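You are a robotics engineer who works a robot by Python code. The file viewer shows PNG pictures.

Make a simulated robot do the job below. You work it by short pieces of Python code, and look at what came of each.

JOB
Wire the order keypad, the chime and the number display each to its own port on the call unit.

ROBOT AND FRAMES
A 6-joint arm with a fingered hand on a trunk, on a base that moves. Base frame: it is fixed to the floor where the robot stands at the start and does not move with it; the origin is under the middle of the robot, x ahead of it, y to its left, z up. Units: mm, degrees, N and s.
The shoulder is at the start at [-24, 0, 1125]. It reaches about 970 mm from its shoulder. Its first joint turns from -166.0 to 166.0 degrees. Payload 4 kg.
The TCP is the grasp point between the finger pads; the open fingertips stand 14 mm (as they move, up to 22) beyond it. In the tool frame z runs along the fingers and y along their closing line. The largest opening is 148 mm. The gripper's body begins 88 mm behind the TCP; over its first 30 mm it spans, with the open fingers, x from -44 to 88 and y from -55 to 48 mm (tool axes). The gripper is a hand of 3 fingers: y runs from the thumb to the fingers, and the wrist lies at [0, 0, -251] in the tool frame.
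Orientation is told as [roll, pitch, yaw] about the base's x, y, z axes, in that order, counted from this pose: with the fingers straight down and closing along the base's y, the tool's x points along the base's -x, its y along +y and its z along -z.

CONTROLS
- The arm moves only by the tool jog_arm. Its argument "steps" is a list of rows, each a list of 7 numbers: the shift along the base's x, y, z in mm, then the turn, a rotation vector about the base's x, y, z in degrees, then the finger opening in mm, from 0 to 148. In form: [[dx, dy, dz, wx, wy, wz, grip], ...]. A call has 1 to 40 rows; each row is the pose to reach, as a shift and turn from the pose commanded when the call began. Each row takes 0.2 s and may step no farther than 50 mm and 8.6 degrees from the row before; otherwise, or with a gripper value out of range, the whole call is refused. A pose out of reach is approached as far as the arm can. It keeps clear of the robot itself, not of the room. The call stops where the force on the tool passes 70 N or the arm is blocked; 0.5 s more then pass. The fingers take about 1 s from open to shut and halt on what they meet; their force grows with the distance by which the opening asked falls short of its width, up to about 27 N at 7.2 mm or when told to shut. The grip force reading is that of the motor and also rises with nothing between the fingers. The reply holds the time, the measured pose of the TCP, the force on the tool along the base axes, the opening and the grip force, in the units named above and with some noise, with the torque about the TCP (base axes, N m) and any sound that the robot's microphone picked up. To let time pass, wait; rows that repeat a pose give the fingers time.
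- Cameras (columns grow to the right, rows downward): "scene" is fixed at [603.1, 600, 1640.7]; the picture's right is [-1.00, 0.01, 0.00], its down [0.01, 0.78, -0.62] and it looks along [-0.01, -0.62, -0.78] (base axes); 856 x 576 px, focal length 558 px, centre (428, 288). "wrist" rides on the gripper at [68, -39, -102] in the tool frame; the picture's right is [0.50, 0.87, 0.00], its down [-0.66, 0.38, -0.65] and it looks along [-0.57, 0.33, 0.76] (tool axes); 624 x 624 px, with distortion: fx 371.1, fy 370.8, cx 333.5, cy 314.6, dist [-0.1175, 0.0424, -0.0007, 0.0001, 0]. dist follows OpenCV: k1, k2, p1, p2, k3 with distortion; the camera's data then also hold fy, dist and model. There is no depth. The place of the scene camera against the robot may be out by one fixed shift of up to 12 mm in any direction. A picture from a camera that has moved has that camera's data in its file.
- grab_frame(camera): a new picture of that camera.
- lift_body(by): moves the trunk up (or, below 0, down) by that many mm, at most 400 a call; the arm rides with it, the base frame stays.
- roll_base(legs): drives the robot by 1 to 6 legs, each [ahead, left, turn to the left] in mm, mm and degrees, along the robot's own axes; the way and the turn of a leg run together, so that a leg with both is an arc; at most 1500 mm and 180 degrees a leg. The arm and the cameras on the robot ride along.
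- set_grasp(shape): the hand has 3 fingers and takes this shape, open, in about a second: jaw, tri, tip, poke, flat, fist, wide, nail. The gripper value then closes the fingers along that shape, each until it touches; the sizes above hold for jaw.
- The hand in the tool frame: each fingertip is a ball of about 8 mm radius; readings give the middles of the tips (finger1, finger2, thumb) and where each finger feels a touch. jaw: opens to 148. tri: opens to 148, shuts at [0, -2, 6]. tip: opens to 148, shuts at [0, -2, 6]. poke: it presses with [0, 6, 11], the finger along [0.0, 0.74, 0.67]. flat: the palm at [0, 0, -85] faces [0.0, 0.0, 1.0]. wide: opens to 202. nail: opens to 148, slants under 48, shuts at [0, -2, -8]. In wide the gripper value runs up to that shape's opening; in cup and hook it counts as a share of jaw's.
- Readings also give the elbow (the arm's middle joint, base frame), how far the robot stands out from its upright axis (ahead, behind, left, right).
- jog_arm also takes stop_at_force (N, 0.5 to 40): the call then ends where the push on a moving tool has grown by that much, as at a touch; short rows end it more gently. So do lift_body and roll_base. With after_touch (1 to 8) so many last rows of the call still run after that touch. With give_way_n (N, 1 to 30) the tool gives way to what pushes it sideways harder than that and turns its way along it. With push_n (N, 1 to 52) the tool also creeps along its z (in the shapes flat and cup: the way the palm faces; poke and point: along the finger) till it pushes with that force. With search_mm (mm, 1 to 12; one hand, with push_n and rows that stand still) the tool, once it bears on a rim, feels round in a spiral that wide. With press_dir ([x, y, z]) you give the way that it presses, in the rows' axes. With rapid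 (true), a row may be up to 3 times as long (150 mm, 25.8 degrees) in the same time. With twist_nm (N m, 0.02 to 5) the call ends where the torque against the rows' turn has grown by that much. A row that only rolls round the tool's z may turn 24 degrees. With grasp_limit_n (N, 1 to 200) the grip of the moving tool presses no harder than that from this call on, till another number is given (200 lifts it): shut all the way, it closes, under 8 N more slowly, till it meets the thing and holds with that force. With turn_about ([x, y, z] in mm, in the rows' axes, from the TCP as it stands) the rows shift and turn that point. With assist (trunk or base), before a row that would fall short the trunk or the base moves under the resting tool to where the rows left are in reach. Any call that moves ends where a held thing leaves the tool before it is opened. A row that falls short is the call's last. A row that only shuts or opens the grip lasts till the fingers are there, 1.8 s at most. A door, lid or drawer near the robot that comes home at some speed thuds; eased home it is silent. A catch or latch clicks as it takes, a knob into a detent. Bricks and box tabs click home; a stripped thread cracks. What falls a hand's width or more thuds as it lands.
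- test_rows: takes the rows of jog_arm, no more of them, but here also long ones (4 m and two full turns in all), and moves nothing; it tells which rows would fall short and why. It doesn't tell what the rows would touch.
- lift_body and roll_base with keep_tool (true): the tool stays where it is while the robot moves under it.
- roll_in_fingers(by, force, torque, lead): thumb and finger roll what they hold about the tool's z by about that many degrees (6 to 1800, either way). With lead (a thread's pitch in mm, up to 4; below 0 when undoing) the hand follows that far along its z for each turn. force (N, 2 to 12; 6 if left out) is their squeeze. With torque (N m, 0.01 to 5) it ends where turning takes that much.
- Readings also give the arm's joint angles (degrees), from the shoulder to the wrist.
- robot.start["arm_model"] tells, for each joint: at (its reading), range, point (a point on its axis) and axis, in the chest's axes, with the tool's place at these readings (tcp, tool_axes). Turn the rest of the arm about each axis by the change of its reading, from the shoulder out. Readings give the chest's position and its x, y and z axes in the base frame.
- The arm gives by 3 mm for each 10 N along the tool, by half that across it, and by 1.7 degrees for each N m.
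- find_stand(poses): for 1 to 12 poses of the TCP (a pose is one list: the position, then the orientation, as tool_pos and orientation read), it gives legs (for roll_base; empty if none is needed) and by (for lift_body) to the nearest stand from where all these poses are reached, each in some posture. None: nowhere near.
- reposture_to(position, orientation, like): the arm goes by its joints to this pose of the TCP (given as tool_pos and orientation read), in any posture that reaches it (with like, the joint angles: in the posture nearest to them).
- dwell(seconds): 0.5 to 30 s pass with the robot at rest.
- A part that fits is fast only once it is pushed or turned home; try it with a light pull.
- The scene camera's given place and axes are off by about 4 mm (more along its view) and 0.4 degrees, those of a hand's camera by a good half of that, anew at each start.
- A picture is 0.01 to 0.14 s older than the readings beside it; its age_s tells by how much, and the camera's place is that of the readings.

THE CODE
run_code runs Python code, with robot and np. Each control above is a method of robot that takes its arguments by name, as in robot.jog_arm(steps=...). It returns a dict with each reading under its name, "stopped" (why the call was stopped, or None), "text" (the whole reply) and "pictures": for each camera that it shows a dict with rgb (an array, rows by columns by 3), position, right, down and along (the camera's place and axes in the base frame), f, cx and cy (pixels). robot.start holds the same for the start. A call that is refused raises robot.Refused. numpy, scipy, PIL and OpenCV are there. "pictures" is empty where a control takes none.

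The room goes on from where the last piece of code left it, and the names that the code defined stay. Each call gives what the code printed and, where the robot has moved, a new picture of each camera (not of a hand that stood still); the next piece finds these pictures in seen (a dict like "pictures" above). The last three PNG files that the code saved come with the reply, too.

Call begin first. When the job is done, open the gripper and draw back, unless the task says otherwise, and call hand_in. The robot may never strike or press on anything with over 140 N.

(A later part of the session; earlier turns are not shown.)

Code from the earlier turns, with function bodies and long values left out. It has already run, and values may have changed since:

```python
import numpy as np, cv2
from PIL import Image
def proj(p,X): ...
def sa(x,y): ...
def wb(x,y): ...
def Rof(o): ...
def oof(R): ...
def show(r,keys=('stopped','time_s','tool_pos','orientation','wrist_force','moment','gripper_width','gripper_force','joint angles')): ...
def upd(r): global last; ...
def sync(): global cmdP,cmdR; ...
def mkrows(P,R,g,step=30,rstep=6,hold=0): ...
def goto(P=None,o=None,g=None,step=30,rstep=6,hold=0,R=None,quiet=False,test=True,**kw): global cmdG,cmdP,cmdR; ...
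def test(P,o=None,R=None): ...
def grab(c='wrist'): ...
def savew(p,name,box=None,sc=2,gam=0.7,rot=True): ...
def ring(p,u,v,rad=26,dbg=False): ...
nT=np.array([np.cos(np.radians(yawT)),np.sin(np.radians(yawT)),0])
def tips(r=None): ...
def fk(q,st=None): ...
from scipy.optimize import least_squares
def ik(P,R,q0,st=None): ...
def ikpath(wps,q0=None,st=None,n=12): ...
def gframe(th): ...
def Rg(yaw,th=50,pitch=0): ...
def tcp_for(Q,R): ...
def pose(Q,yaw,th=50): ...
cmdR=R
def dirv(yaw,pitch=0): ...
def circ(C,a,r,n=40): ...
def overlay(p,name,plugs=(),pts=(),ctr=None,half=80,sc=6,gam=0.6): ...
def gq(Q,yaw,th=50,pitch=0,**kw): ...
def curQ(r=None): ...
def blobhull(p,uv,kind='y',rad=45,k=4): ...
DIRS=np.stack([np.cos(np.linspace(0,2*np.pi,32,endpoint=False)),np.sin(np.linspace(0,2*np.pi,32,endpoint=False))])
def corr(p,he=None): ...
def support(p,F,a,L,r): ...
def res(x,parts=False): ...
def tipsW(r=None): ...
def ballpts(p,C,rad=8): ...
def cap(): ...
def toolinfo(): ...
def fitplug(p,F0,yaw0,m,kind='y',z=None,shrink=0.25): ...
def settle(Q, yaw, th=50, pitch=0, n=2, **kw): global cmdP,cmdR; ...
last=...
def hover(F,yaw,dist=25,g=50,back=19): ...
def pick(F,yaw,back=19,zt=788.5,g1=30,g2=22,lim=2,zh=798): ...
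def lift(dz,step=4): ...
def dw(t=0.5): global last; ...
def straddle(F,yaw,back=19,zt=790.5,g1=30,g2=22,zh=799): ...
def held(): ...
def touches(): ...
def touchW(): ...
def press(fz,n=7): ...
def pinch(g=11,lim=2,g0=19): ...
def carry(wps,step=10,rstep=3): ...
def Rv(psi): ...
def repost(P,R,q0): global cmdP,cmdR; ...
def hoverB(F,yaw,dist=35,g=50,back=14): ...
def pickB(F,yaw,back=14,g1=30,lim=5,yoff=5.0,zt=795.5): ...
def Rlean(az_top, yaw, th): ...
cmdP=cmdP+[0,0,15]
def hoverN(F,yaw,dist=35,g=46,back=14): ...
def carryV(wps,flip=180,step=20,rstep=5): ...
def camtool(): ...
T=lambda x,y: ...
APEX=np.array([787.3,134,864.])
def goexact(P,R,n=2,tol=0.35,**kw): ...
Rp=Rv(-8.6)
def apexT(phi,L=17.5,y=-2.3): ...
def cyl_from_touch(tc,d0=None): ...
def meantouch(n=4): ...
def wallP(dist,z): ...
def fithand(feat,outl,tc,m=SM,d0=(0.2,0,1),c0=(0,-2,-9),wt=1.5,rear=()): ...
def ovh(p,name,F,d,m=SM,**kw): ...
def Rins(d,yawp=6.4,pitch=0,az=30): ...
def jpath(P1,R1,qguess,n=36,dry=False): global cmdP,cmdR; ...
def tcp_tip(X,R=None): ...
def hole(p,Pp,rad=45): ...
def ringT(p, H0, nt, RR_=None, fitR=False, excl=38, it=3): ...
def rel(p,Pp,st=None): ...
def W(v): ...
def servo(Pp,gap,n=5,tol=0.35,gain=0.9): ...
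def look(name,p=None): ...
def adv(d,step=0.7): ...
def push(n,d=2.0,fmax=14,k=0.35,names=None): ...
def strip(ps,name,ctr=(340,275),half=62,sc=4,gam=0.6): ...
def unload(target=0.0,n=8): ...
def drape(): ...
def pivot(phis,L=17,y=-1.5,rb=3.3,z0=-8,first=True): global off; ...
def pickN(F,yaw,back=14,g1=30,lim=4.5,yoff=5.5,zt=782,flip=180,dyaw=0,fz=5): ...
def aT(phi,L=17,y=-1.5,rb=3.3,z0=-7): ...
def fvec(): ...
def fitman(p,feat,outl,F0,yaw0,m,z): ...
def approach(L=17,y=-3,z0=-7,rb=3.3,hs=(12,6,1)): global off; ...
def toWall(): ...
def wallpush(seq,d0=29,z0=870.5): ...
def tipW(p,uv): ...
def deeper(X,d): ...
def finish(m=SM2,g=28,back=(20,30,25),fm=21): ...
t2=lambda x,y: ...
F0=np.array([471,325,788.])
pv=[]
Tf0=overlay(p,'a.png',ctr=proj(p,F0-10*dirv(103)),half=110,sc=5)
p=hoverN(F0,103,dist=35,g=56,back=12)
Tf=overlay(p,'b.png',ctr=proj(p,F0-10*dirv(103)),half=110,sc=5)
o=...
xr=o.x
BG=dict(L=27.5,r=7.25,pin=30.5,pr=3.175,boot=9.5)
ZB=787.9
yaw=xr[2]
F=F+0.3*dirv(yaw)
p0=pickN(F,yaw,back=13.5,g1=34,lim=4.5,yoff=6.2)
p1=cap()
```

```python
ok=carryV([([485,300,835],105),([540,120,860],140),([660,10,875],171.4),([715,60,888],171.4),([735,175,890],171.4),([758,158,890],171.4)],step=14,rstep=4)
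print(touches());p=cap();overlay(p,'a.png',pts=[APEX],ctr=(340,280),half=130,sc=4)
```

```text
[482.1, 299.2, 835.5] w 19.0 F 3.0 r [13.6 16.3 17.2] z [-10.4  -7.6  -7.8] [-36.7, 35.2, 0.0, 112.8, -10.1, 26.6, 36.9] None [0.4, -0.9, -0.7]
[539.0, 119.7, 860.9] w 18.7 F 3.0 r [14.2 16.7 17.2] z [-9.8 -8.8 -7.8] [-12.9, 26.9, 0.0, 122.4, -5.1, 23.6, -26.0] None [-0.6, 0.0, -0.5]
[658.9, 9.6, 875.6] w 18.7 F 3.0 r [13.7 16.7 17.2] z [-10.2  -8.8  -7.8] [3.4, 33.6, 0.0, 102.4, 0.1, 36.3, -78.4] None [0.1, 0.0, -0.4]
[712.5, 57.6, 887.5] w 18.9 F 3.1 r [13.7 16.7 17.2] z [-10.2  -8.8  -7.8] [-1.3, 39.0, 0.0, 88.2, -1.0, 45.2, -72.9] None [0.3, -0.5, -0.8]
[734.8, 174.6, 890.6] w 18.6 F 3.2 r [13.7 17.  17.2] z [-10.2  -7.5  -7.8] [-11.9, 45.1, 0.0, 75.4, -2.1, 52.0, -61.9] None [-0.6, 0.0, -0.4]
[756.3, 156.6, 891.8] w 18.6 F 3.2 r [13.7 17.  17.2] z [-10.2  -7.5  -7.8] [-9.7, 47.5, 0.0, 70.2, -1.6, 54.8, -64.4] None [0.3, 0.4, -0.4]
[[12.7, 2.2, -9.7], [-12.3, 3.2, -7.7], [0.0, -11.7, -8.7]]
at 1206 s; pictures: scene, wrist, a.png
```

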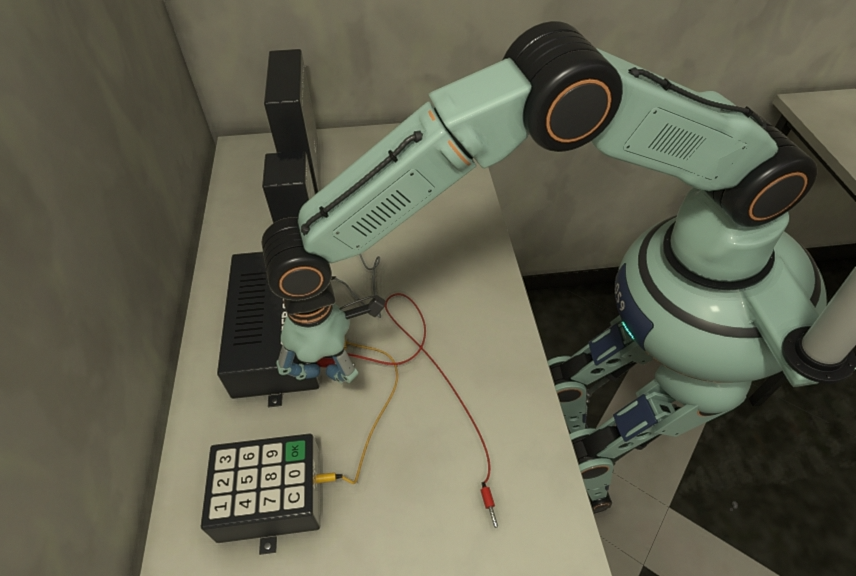

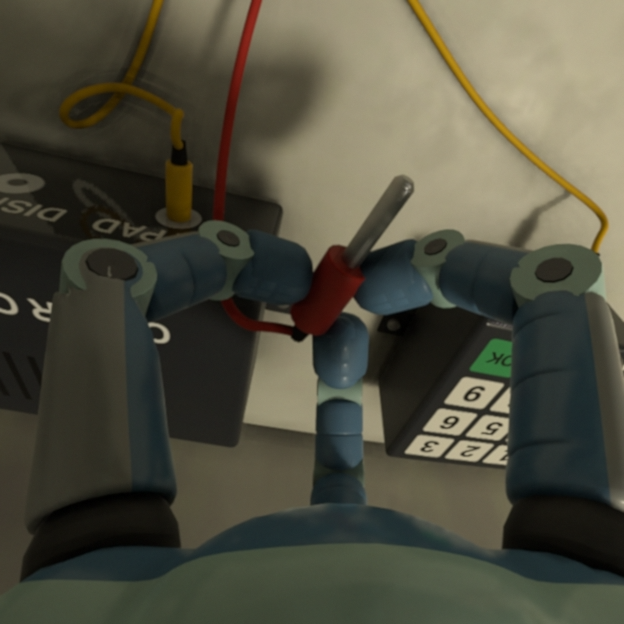

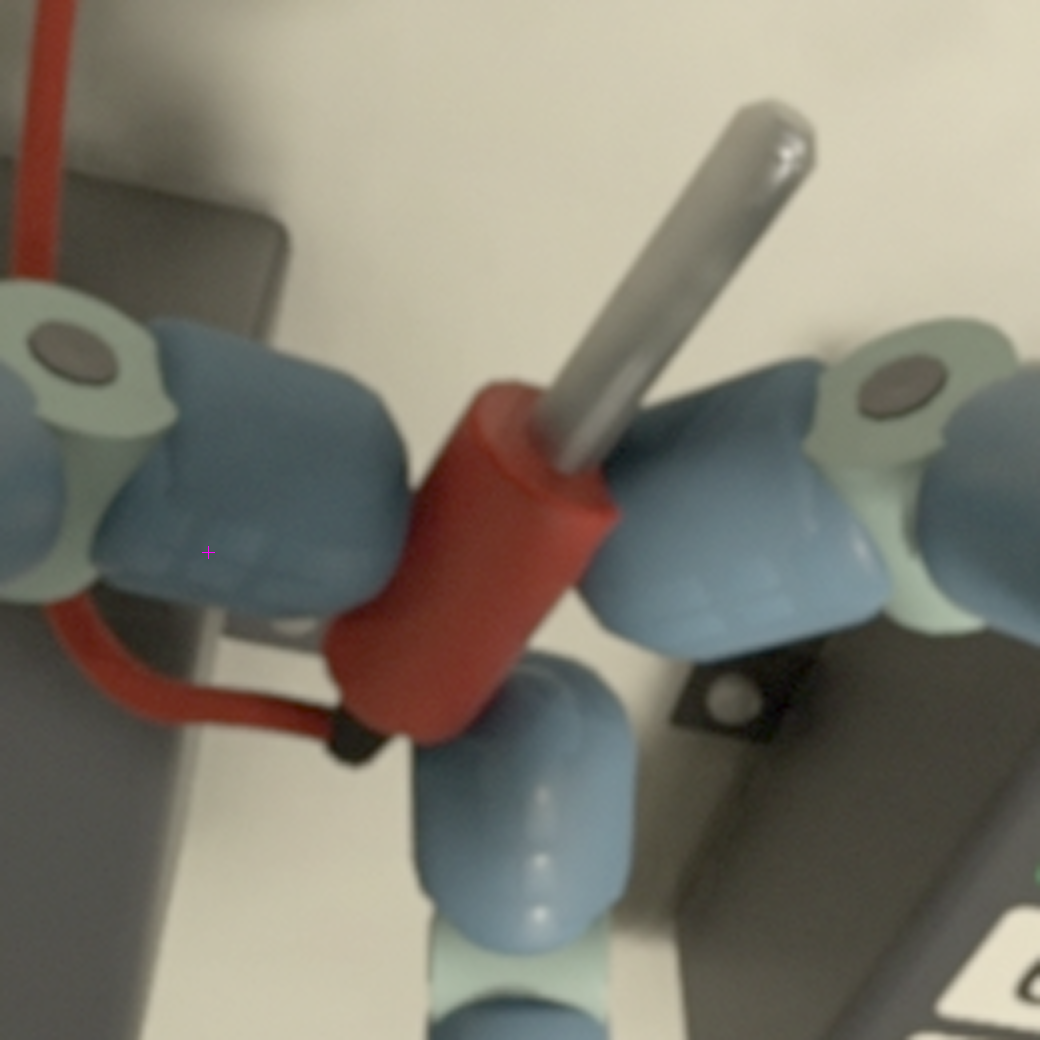

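```python
ps=approach(L=18.5,y=-3,z0=-8,rb=3.0,hs=(12,6,2))
ps+=pivot([4,12,20,28,36,42],L=18.5,y=-2.7,z0=-8,rb=3.0,first=False)
strip(ps,'a.png',ctr=(340,270),half=110,sc=2)
```

```text
12 [769.0, 140.1, 873.4] [0.03, -0.01, 0.02] w 18.8 F 3.6 r [13.7 15.6 17.2] z [-10.2  -9.   -7.8] [[11.9, 1.8, -10.0], [-11.1, 2.9, -9.5], [0.2, -12.3, -9.3]]
6 [770.8, 139.7, 867.4] [-0.02, 0.21, 0.24] w 18.4 F 3.2 r [15.  16.7 17.2] z [-10.7  -9.3  -7.8] [[11.6, 2.8, -9.2], [-12.0, 3.7, -8.1], [-0.3, -12.8, -8.8]]
2 [769.2, 139.4, 862.8] [0.11, 0.1, 0.29] w 18.7 F 3.1 r [13.7 16.7 17.2] z [-10.6  -9.3  -7.8] [[11.6, 1.8, -9.9], [-11.5, 3.7, -7.7], [-0.3, -12.1, -9.1]]
off [ 1.14  0.4  -1.1 ]
4 [769.1, 140.7, 860.9] [-0.18, -0.09, -0.04] w 18.7 F 3.0 r [13.7 16.7 17.2] z [-10.6  -9.3  -7.8] [[11.9, 2.1, -9.7], [-12.6, 3.0, -8.0], [0.0, -11.9, -8.3]] None
12 [769.1, 138.5, 856.8] [0.27, 0.18, 1.32] w 18.7 F 3.4 r [13.7 16.7 17.2] z [-10.6  -9.3  -7.8] [[11.3, 1.3, -7.3], [-12.0, 2.9, -8.9], [-0.6, -11.7, -9.1]] None
20 [769.8, 138.8, 855.1] [-0.1, -0.35, 0.62] w 17.6 F 3.2 r [13.1 15.4 17.2] z [-8.5 -7.6 -7.8] [[11.6, 2.1, -6.7], [-11.5, 2.6, -8.9], [0.2, -12.7, -9.4]] None
28 [770.2, 138.7, 850.8] [-0.26, -0.27, 0.14] w 18.4 F 2.5 r [13.9 15.4 17.2] z [-9.7 -9.2 -7.8] [[11.5, 0.5, -5.6], [-11.2, 2.0, -11.1], [0.6, -12.0, -8.1]] None
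36 [771.2, 139.5, 849.1] [-0.11, 0.09, 0.34] w 18.4 F 3.4 r [13.9 15.4 18.3] z [-9.7 -9.2 -8.8] [[10.8, 1.9, -7.5], [-10.6, 2.4, -12.6], [1.3, -11.8, -9.7]] None
42 [771.3, 138.7, 847.5] [-0.48, 0.02, 0.1] w 17.9 F 3.2 r [13.9 14.  16.5] z [-9.7 -8.6 -9.6] [[12.0, 2.0, -7.1], [-10.2, 2.2, -12.3], [1.2, -11.5, -9.5]] None
at 1222 s; pictures: scene, wrist, a.png
```

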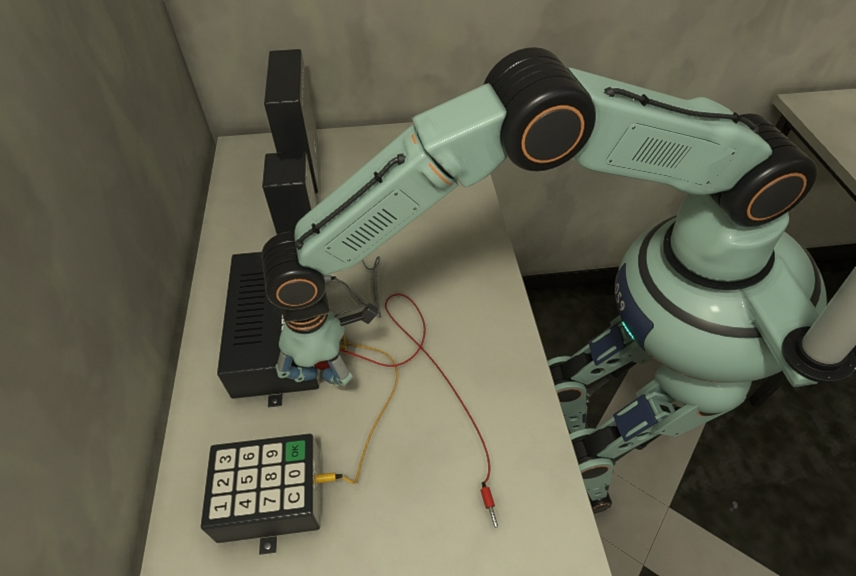

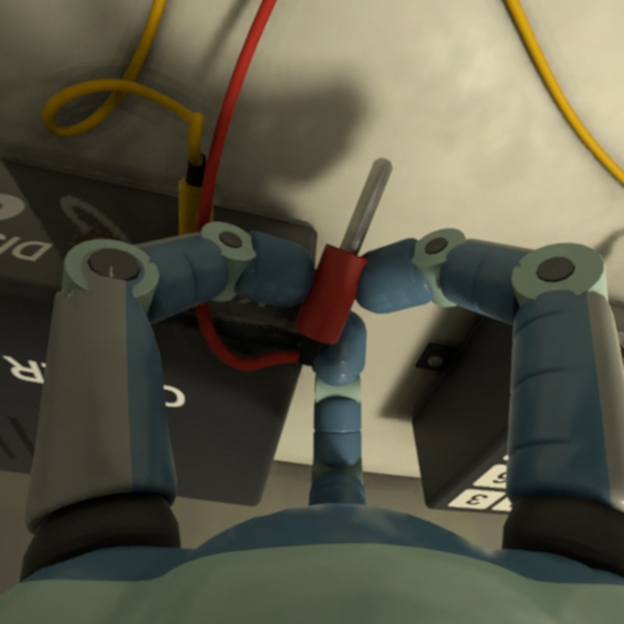

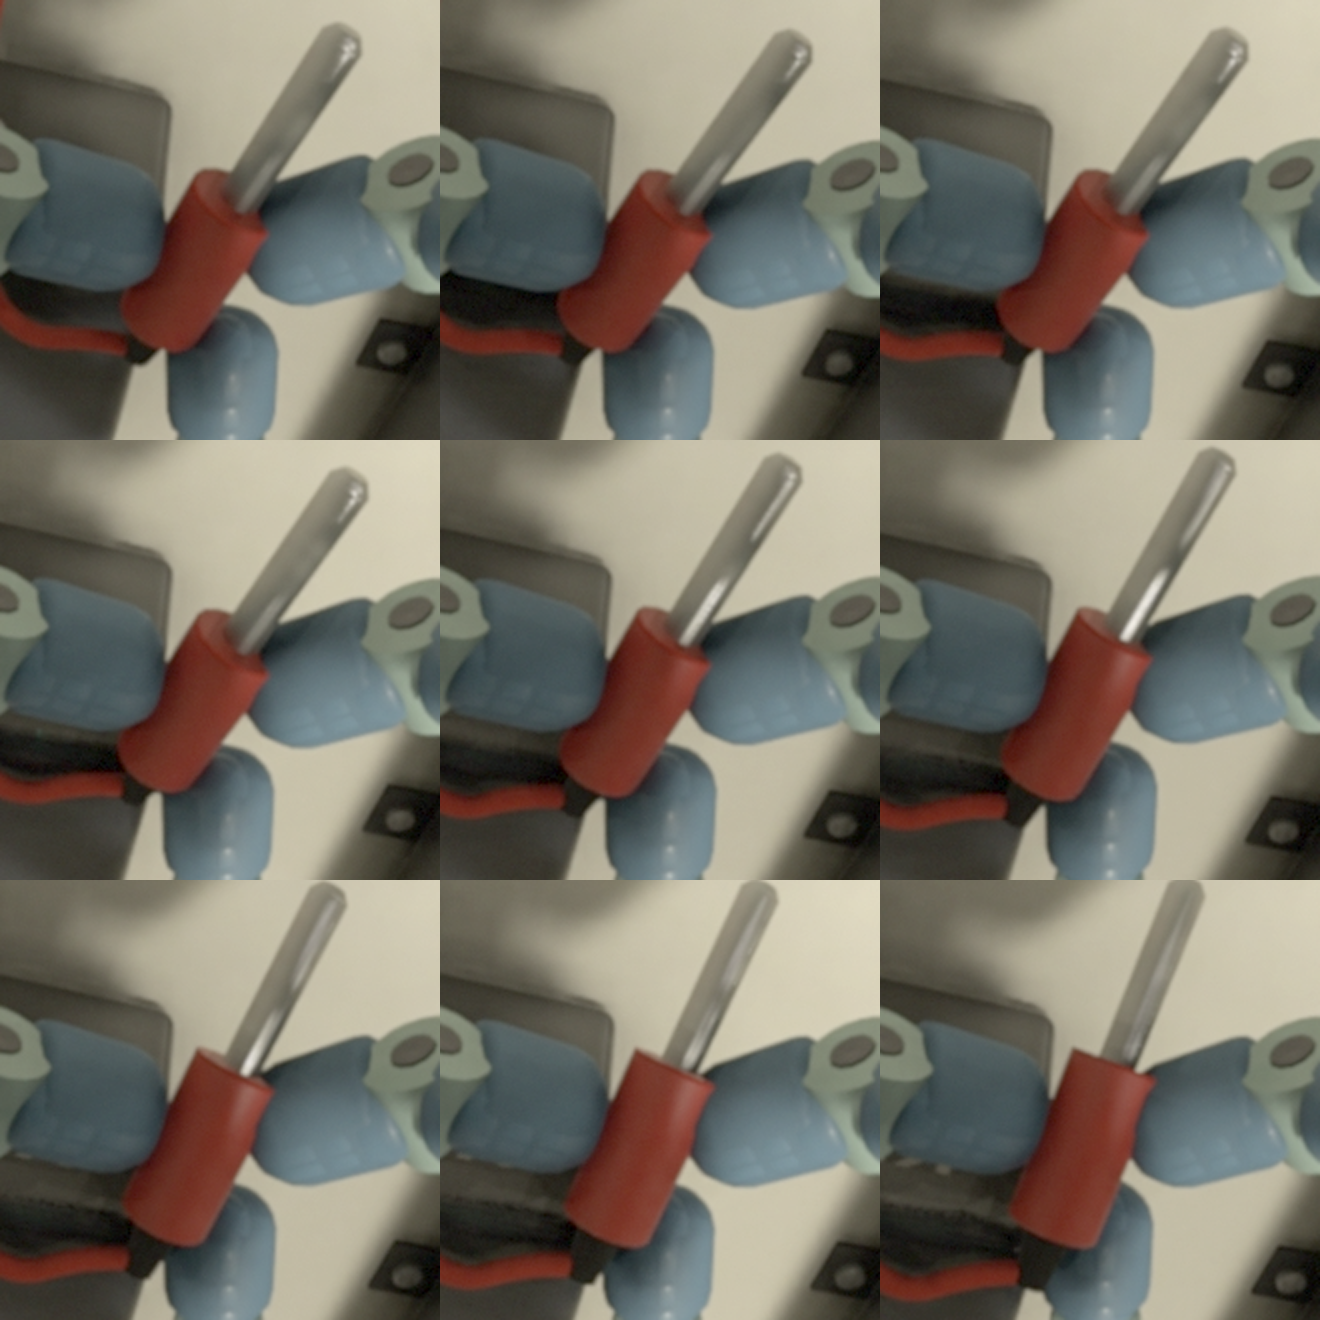

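```python
tc=meantouch(2);p=cap();Tf=overlay(p,'b.png',ctr=(340,265),half=120,sc=4.5 if False else 4)
ps=pivot([46,52],L=18.5,y=-1.8,z0=-9,rb=3.0,first=False)
strip([p]+ps,'a.png',ctr=(340,265),half=120,sc=2)
```

```text
46 [771.8, 136.8, 844.8] [0.01, 0.1, -0.14] w 16.5 F 2.7 r [13.9 14.  17.3] z [-9.7 -9.5 -8.1] [[10.3, 1.9, -6.0], [-8.4, 1.3, -14.4], [1.9, -11.5, -8.7]] None
52 [772.7, 137.4, 844.3] [-0.02, -0.03, -0.1] w 15.7 F 2.9 r [15.1 13.6 16.5] z [-8.9 -9.4 -7.9] [[10.3, 3.2, -7.0], [-8.4, 2.7, -13.3], [2.0, -9.6, -10.4]] None
at 1225 s; pictures: scene, wrist, b.png, a.png
```

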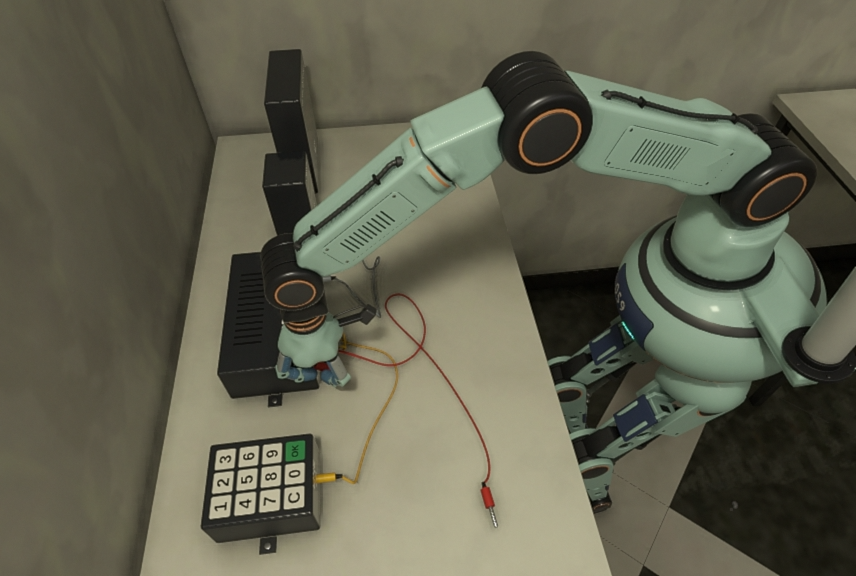

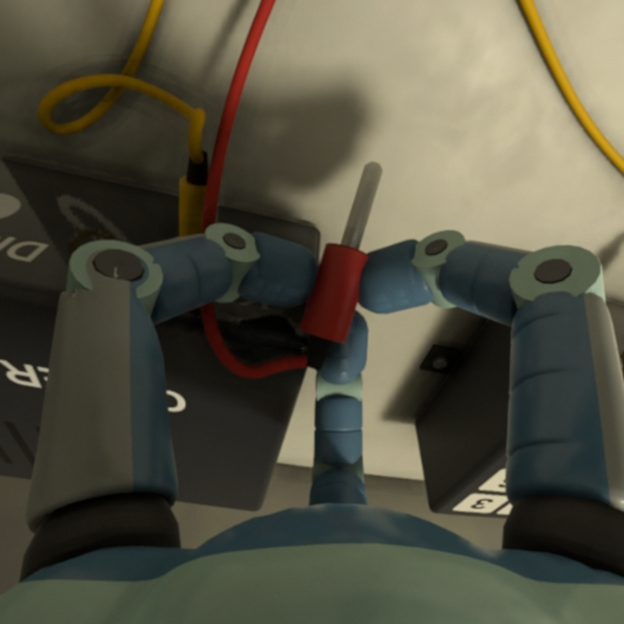

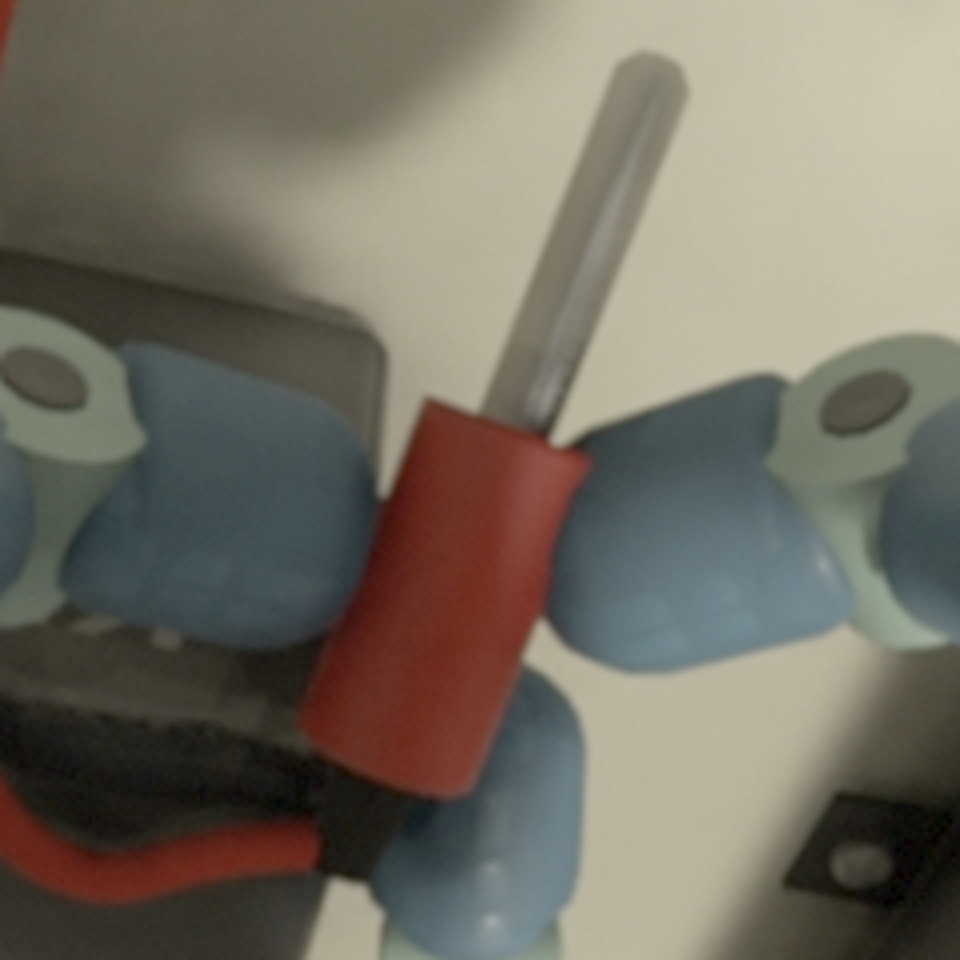

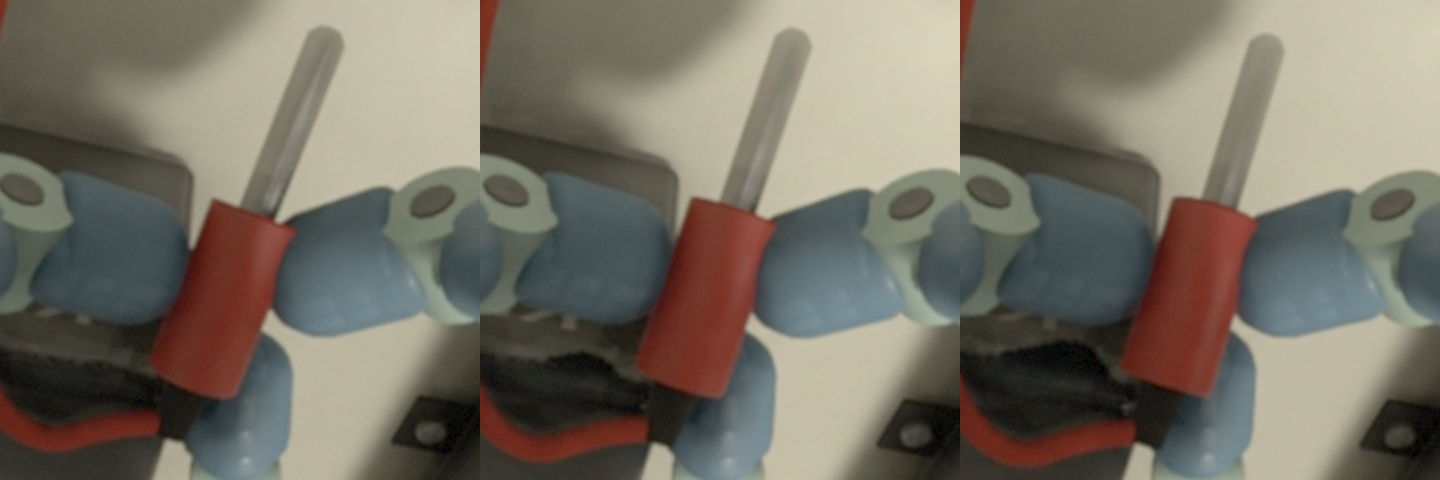

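```python
goto(cmdP+Rp@np.array([8,4,-6]),step=3,hold=2,quiet=True);print(tips(),touches())
goto([752,145,900],step=12,hold=1,quiet=True);print(tips(),touches())
for psi in [-70,-130,-185.6]:
    r=goto([730,125,900],R=Rv(psi),rstep=5,hold=1,quiet=True);print(r['tool_pos'],r['joint angles'],tips(),r['stopped'])
    if r['stopped']:break
tc=meantouch(3);print(tc,tips());p=cap()
Tf=overlay(p,'a.png',ctr=(340,265),half=120,sc=4)
```

```text
w 15.6 F 3.4 r [15.1 13.6 16.5] z [-8.9 -9.4 -7.9] [[9.8, 3.1, -8.1], [-6.6, 3.2, -14.0], [2.3, -8.9, -10.2]]
w 15.6 F 3.2 r [15.1 13.6 16.5] z [-8.9 -9.4 -7.9] [[10.5, 3.1, -8.0], [-7.2, 3.3, -14.2], [2.0, -9.7, -10.1]]
[728.3, 125.0, 900.4] [-7.4, 41.5, 0.0, 80.5, -1.3, 50.6, -5.5] w 15.6 F 3.0 r [15.1 13.6 15.9] z [-8.9 -9.4 -9. ] None
[728.1, 123.7, 901.0] [-7.2, 41.6, 0.0, 80.4, -1.0, 50.8, 54.3] w 15.4 F 3.4 r [15.1 13.6 15.9] z [-8.9 -9.4 -9. ] None
[728.2, 123.6, 901.1] [-7.1, 41.5, 0.0, 80.5, -0.6, 50.6, 109.4] w 14.8 F 3.1 r [13.4 11.8 15.9] z [-8.5 -9.4 -9. ] None
[[ 10.23   3.07  -7.73]
 [ -7.13   2.13 -13.97]
 [  1.97  -9.63  -9.83]] w 14.8 F 3.3 r [13.4 11.8 15.9] z [-8.5 -9.4 -9. ]
at 1238 s; pictures: scene, wrist, a.png
```

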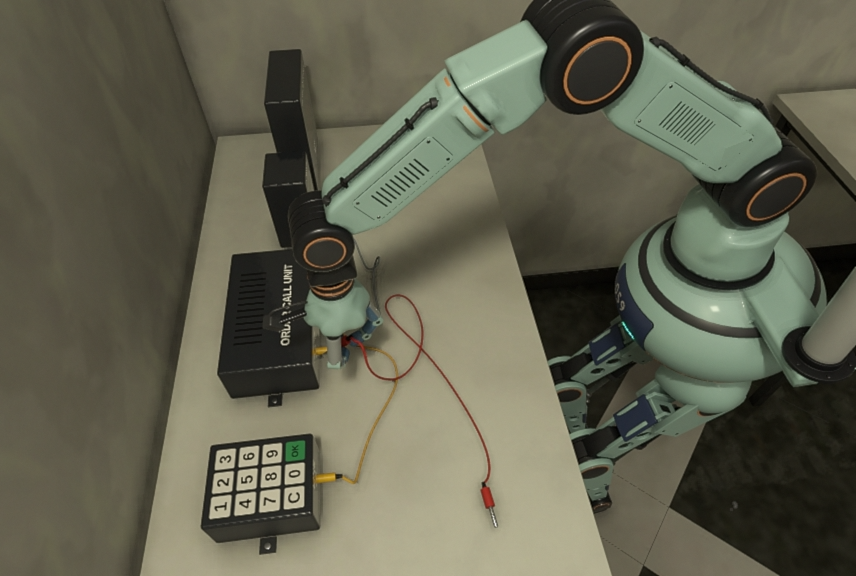

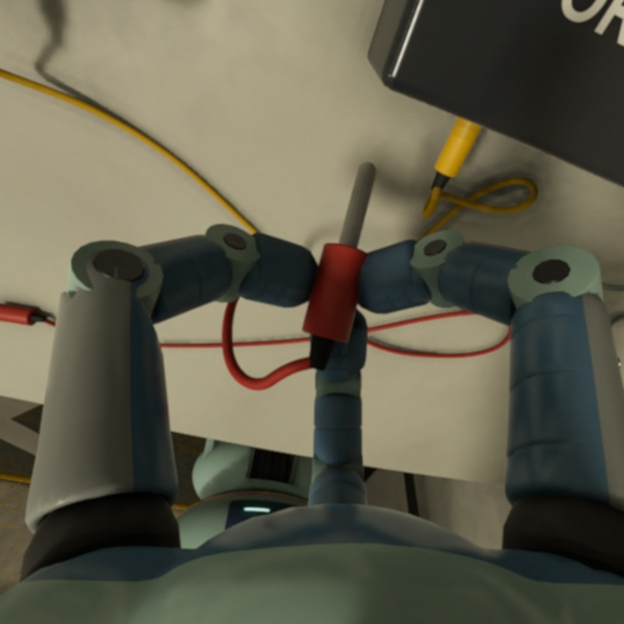

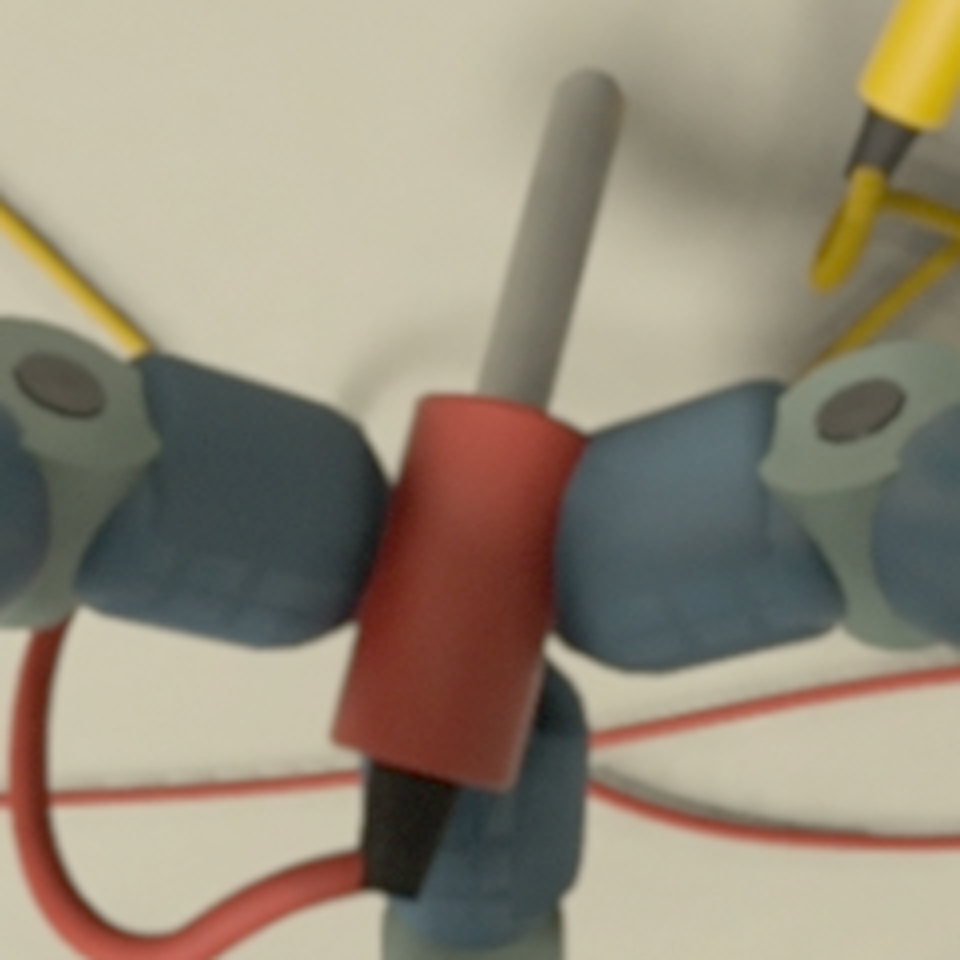

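```python
feat=[(-27.4,Tf(589,103),1),(27.5,Tf(423,765),0.7),(37,Tf(391,892),0.5)];outl=[Tf(421,398),Tf(587,438),Tf(333,740),Tf(513,792),Tf(505,400)]
Fh,dh=fithand(feat,outl,tc,m=BG,d0=(0.8,0,0.6))
fithand(feat,outl,tc,m=BG,d0=(0.8,0,0.6),wt=0.01)
ovh(p,'b.png',Fh,dh,m=BG,ctr=(340,265),half=120,sc=4)
print(cmdR.T@nT)
```

```text
F [14.84 -4.47 -2.2 ] tip [36.82 -8.77 18.5 ] d [ 0.72 -0.14  0.68] tilt 47.3 az -11 res [-0.38 -0.02 -0.38  0.65 -0.03 -0.36 -0.07 -0.87 -0.59  0.14  0.5  -1.11 -0.05  0.95]
stations [8.1, 24.8, 13.7]
F [14.78 -4.35 -2.06] tip [36.82 -8.67 18.58] d [ 0.72 -0.14  0.68] tilt 47.4 az -11 res [-0.14  0.07 -0.21  0.61  0.1  -0.43  0.14 -0.92 -0.32  0.19  0.59 -0.01 -0.    0.01]
stations [8.2, 24.8, 13.8]
[ 0.98 -0.21  0.  ]
at 1238 s; pictures: b.png
```

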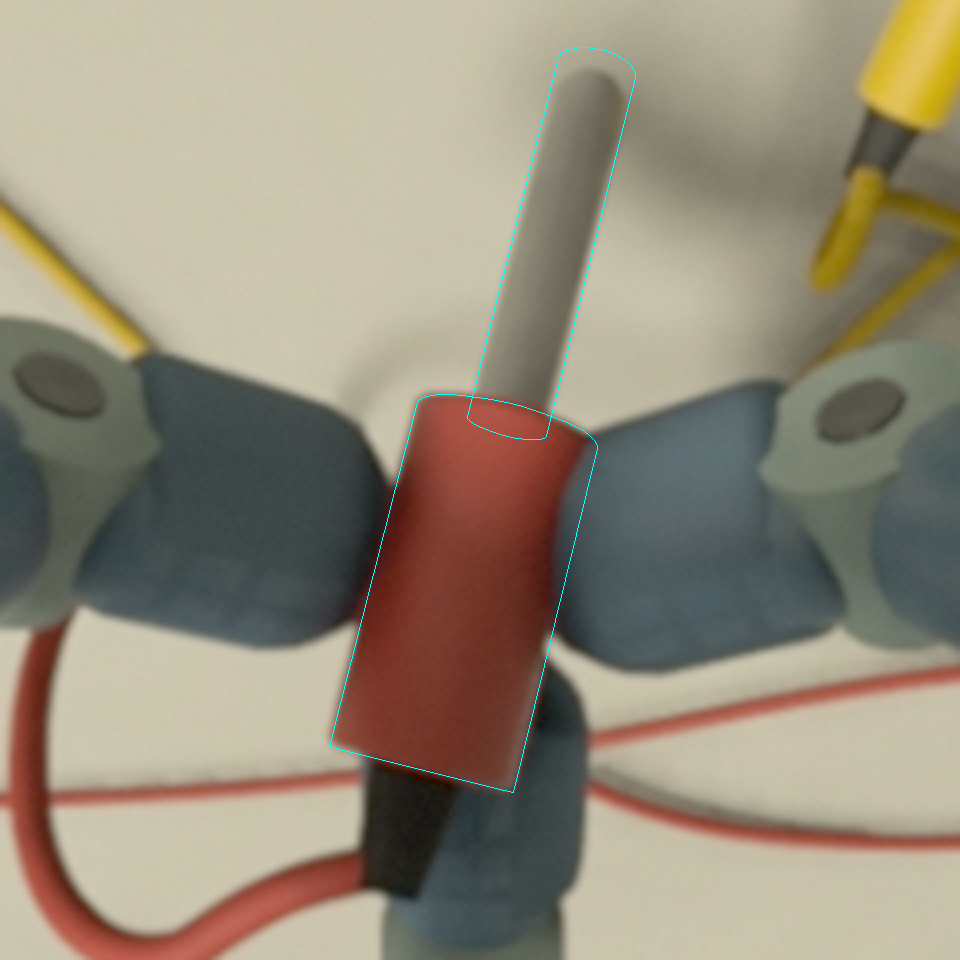

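```python
ps=wallpush([(35,877),(30,881),(25,883),(20.5,884.5),(17,885.5)],d0=43,z0=874)
strip(ps,'a.png',ctr=(340,270),half=110,sc=2)
```

```text
[ 2.57 -0.12 -0.2 ] [-0.52, 0.24, 0.16]
35 [755.2, 99.7, 877.5] [-0.65, -0.14, -0.02] w 13.2 F 2.5 r [12.8 11.2 15.6] z [ -9.  -10.3  -7.9] [[9.0, 1.4, -6.9], None, [2.9, -9.9, -8.5]] None
30 [760.6, 100.1, 881.5] [-0.23, -0.48, 0.03] w 13.1 F 2.5 r [12.8 11.2 15.6] z [ -9.  -10.3  -7.9] [[8.7, 2.1, -6.1], None, [3.0, -11.1, -8.2]] None
25 [765.7, 99.7, 883.2] [-0.31, -0.07, -0.15] w 13.1 F 2.2 r [12.8 11.2 15.2] z [ -9.  -10.3  -9.2] [[10.0, 1.6, -7.1], None, [4.3, -9.7, -7.2]] None
20.5 [770.7, 101.3, 885.4] [0.03, 0.01, 0.15] w 0.0 F 0.0 r [7.5 8.1 8.3] z [-6.3 -6.1 -6. ] [None, None, None] None
17 [771.7, 101.3, 886.5] None w 0.0 F 4.1 r [7.5 7.2 6.1] z [-6.3 -4.9 -6. ] [None, None, None] stopped in row 3: the held thing left the tool; the commanded pose is now the measured one
w 0.0 F 4.7 r [7.  7.2 6.1] z [-5.7 -4.9 -6. ] [None, None, None]
at 1251 s; pictures: scene, wrist, a.png
```

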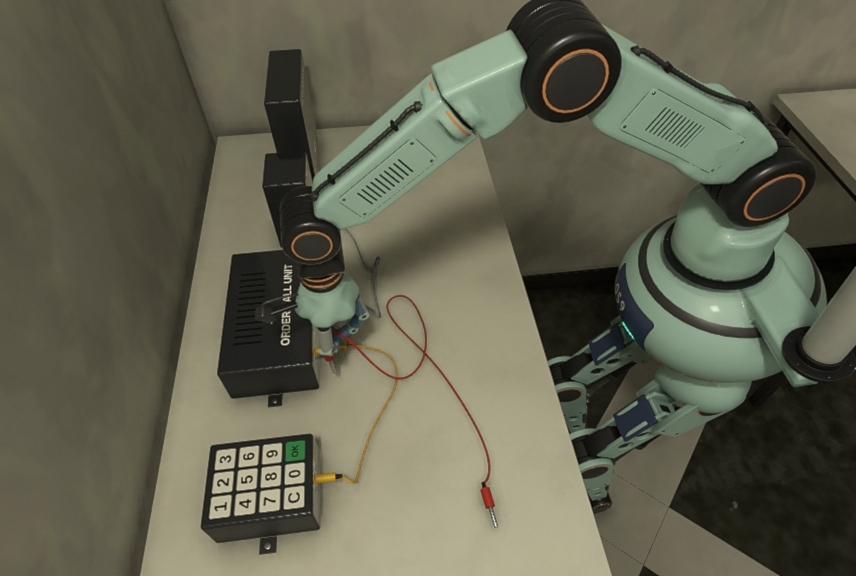

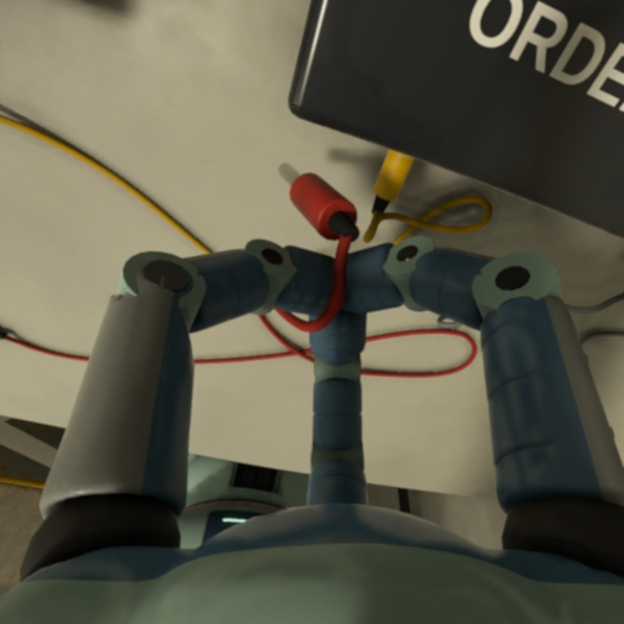

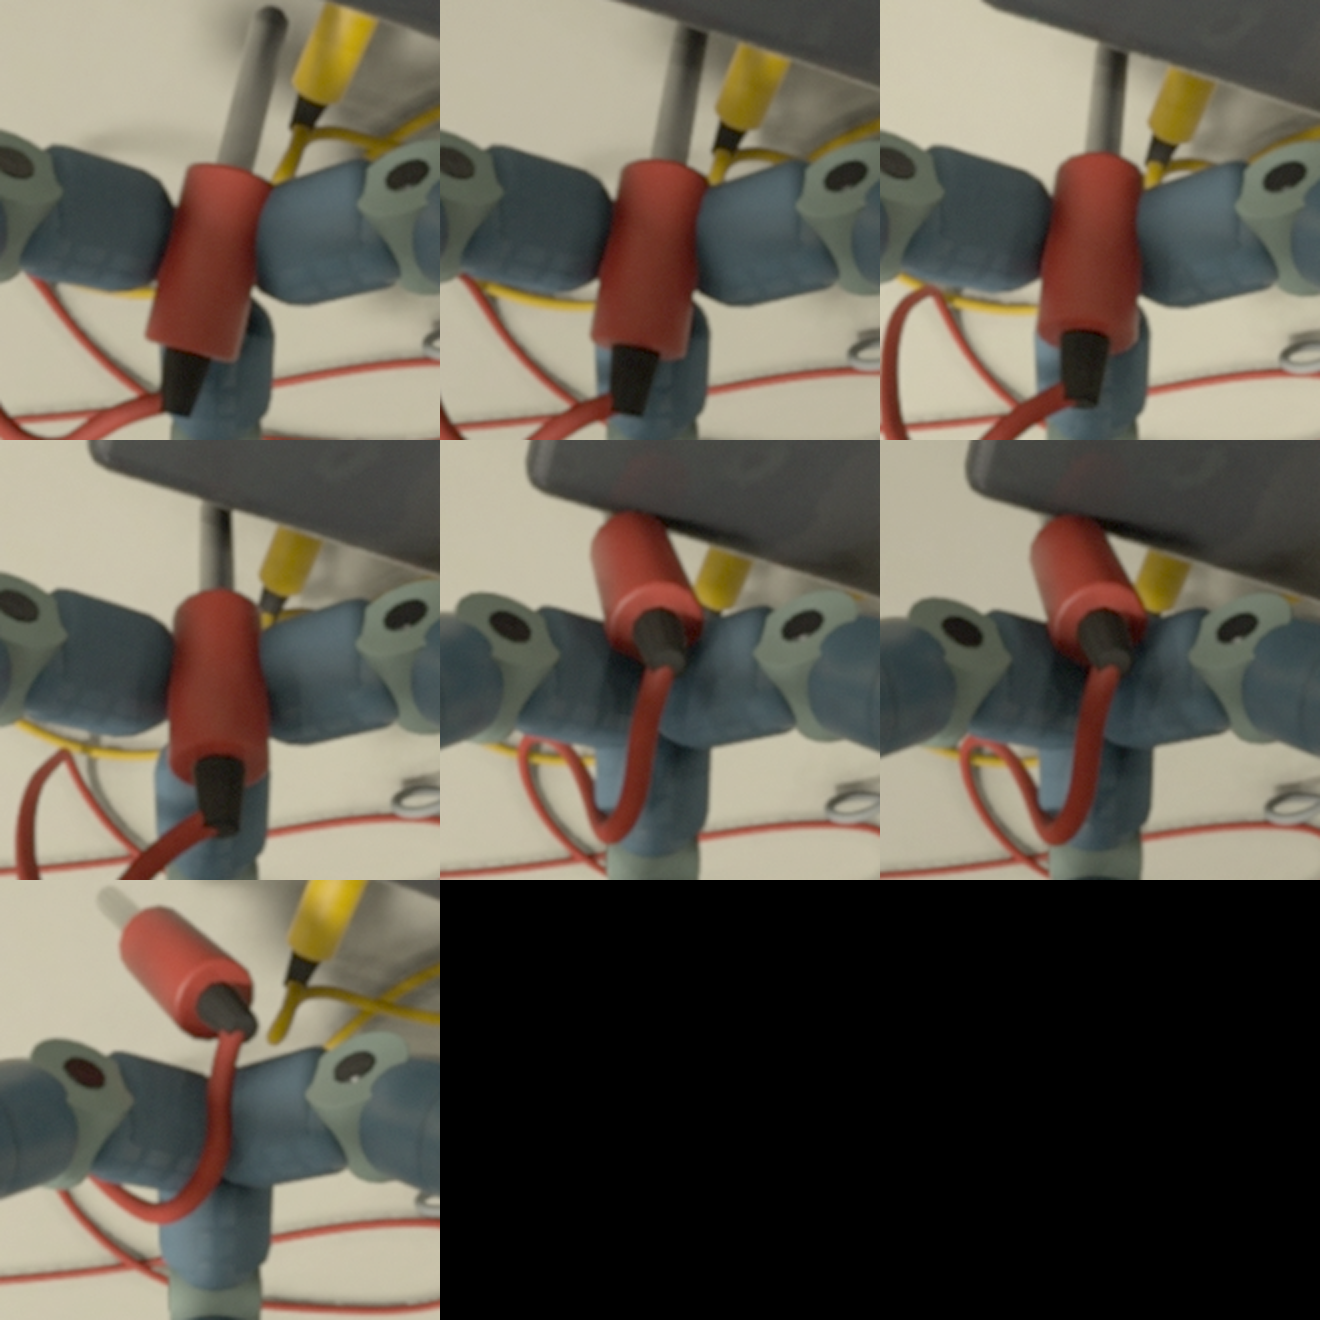

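```python
sync()
goto([700,130,872],step=6,hold=1,quiet=True);ps=[cap()]
goto([615,205,860],step=6,hold=3,quiet=True);dw(1);ps.append(cap());p=ps[-1]
Tf=overlay(p,'a.png',ctr=(325,240),half=120,sc=4);sc=grab('scene')
Image.fromarray(cv2.resize(sc['rgb'][330:490,350:510],None,fx=5,fy=5,interpolation=cv2.INTER_CUBIC)).save('b.png');print(last['tool_pos'])
```

```text
[614.9, 204.6, 858.4]
at 1259 s; pictures: scene, wrist, a.png, b.png
```

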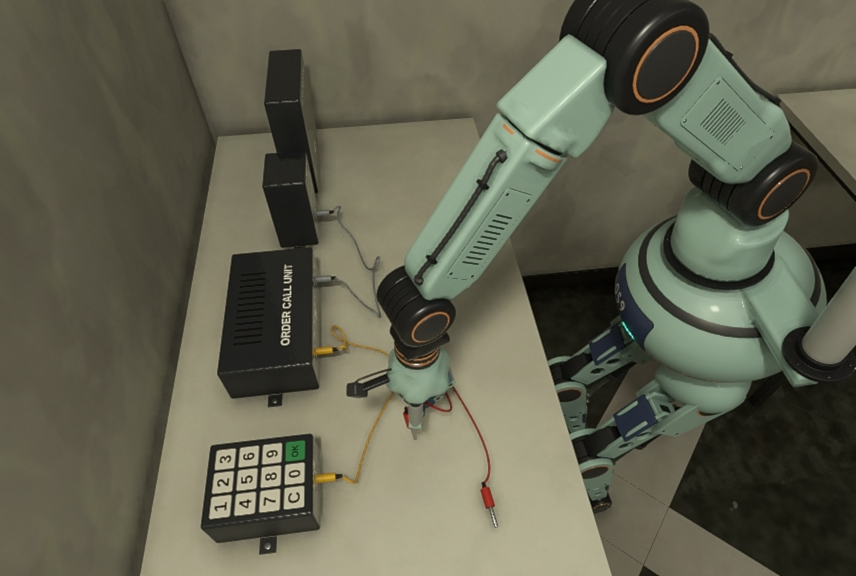

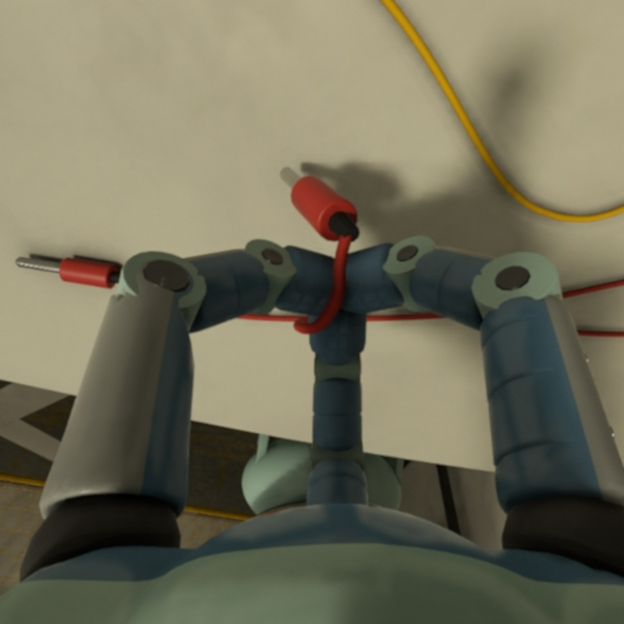

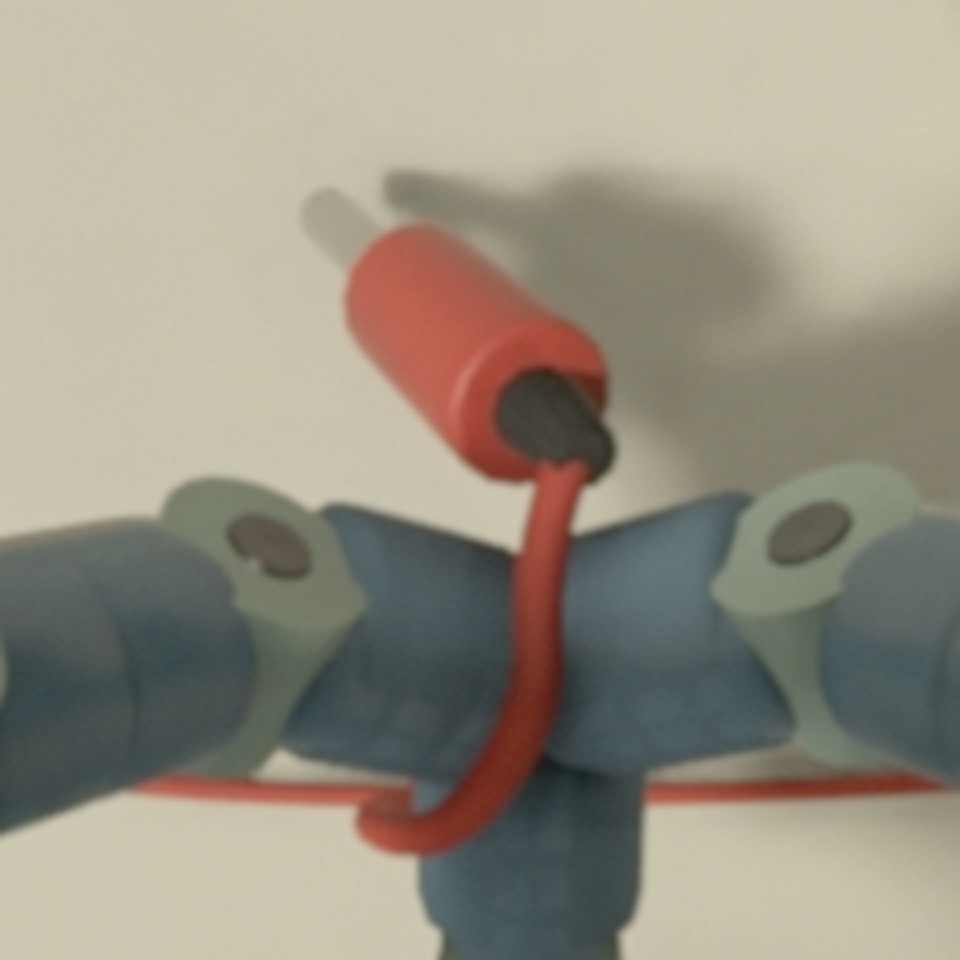

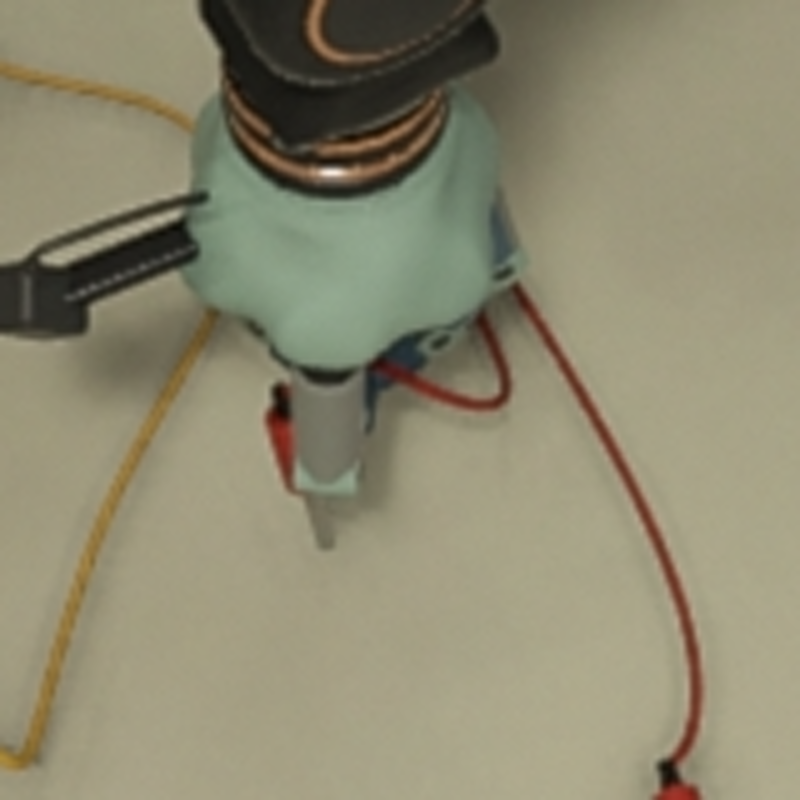

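```python
feat=[(-27.4,Tf(328,215),1),(27.5,Tf(531,402),0.7),(37,Tf(586,455),0.5)];outl=[Tf(347,300),Tf(365,248),Tf(420,224),Tf(490,477),Tf(456,450),Tf(606,385),Tf(580,335)]
Fh,dh=fithand(feat,outl,None,m=BG,d0=(0,-0.4,0.9),c0=(15,-12,5))
ovh(p,'a.png',Fh,dh,m=BG,ctr=(325,240),half=120,sc=4);print('boot',Fh-37*dh)
Xs=np.array(last['tool_pos'])+cmdR@(Fh+27.4*dh);print(Xs,proj(sc,Xs),(350+325/5,330+543/5))
```

```text
F [  9.23 -17.6   39.09] tip [  2.37 -28.31  66.81] d [-0.23 -0.35  0.91] tilt 24.6 az -123 res [-0.14 -0.15  0.03  0.53 -0.71 -0.44 -0.3   0.56 -0.13 -0.08  0.12 -0.11 -0.28]
boot [17.55 -4.6   5.46]
[620.41 231.74 794.53] [413.71 438.32] (415.0, 438.6)
at 1259 s; pictures: a.png
```

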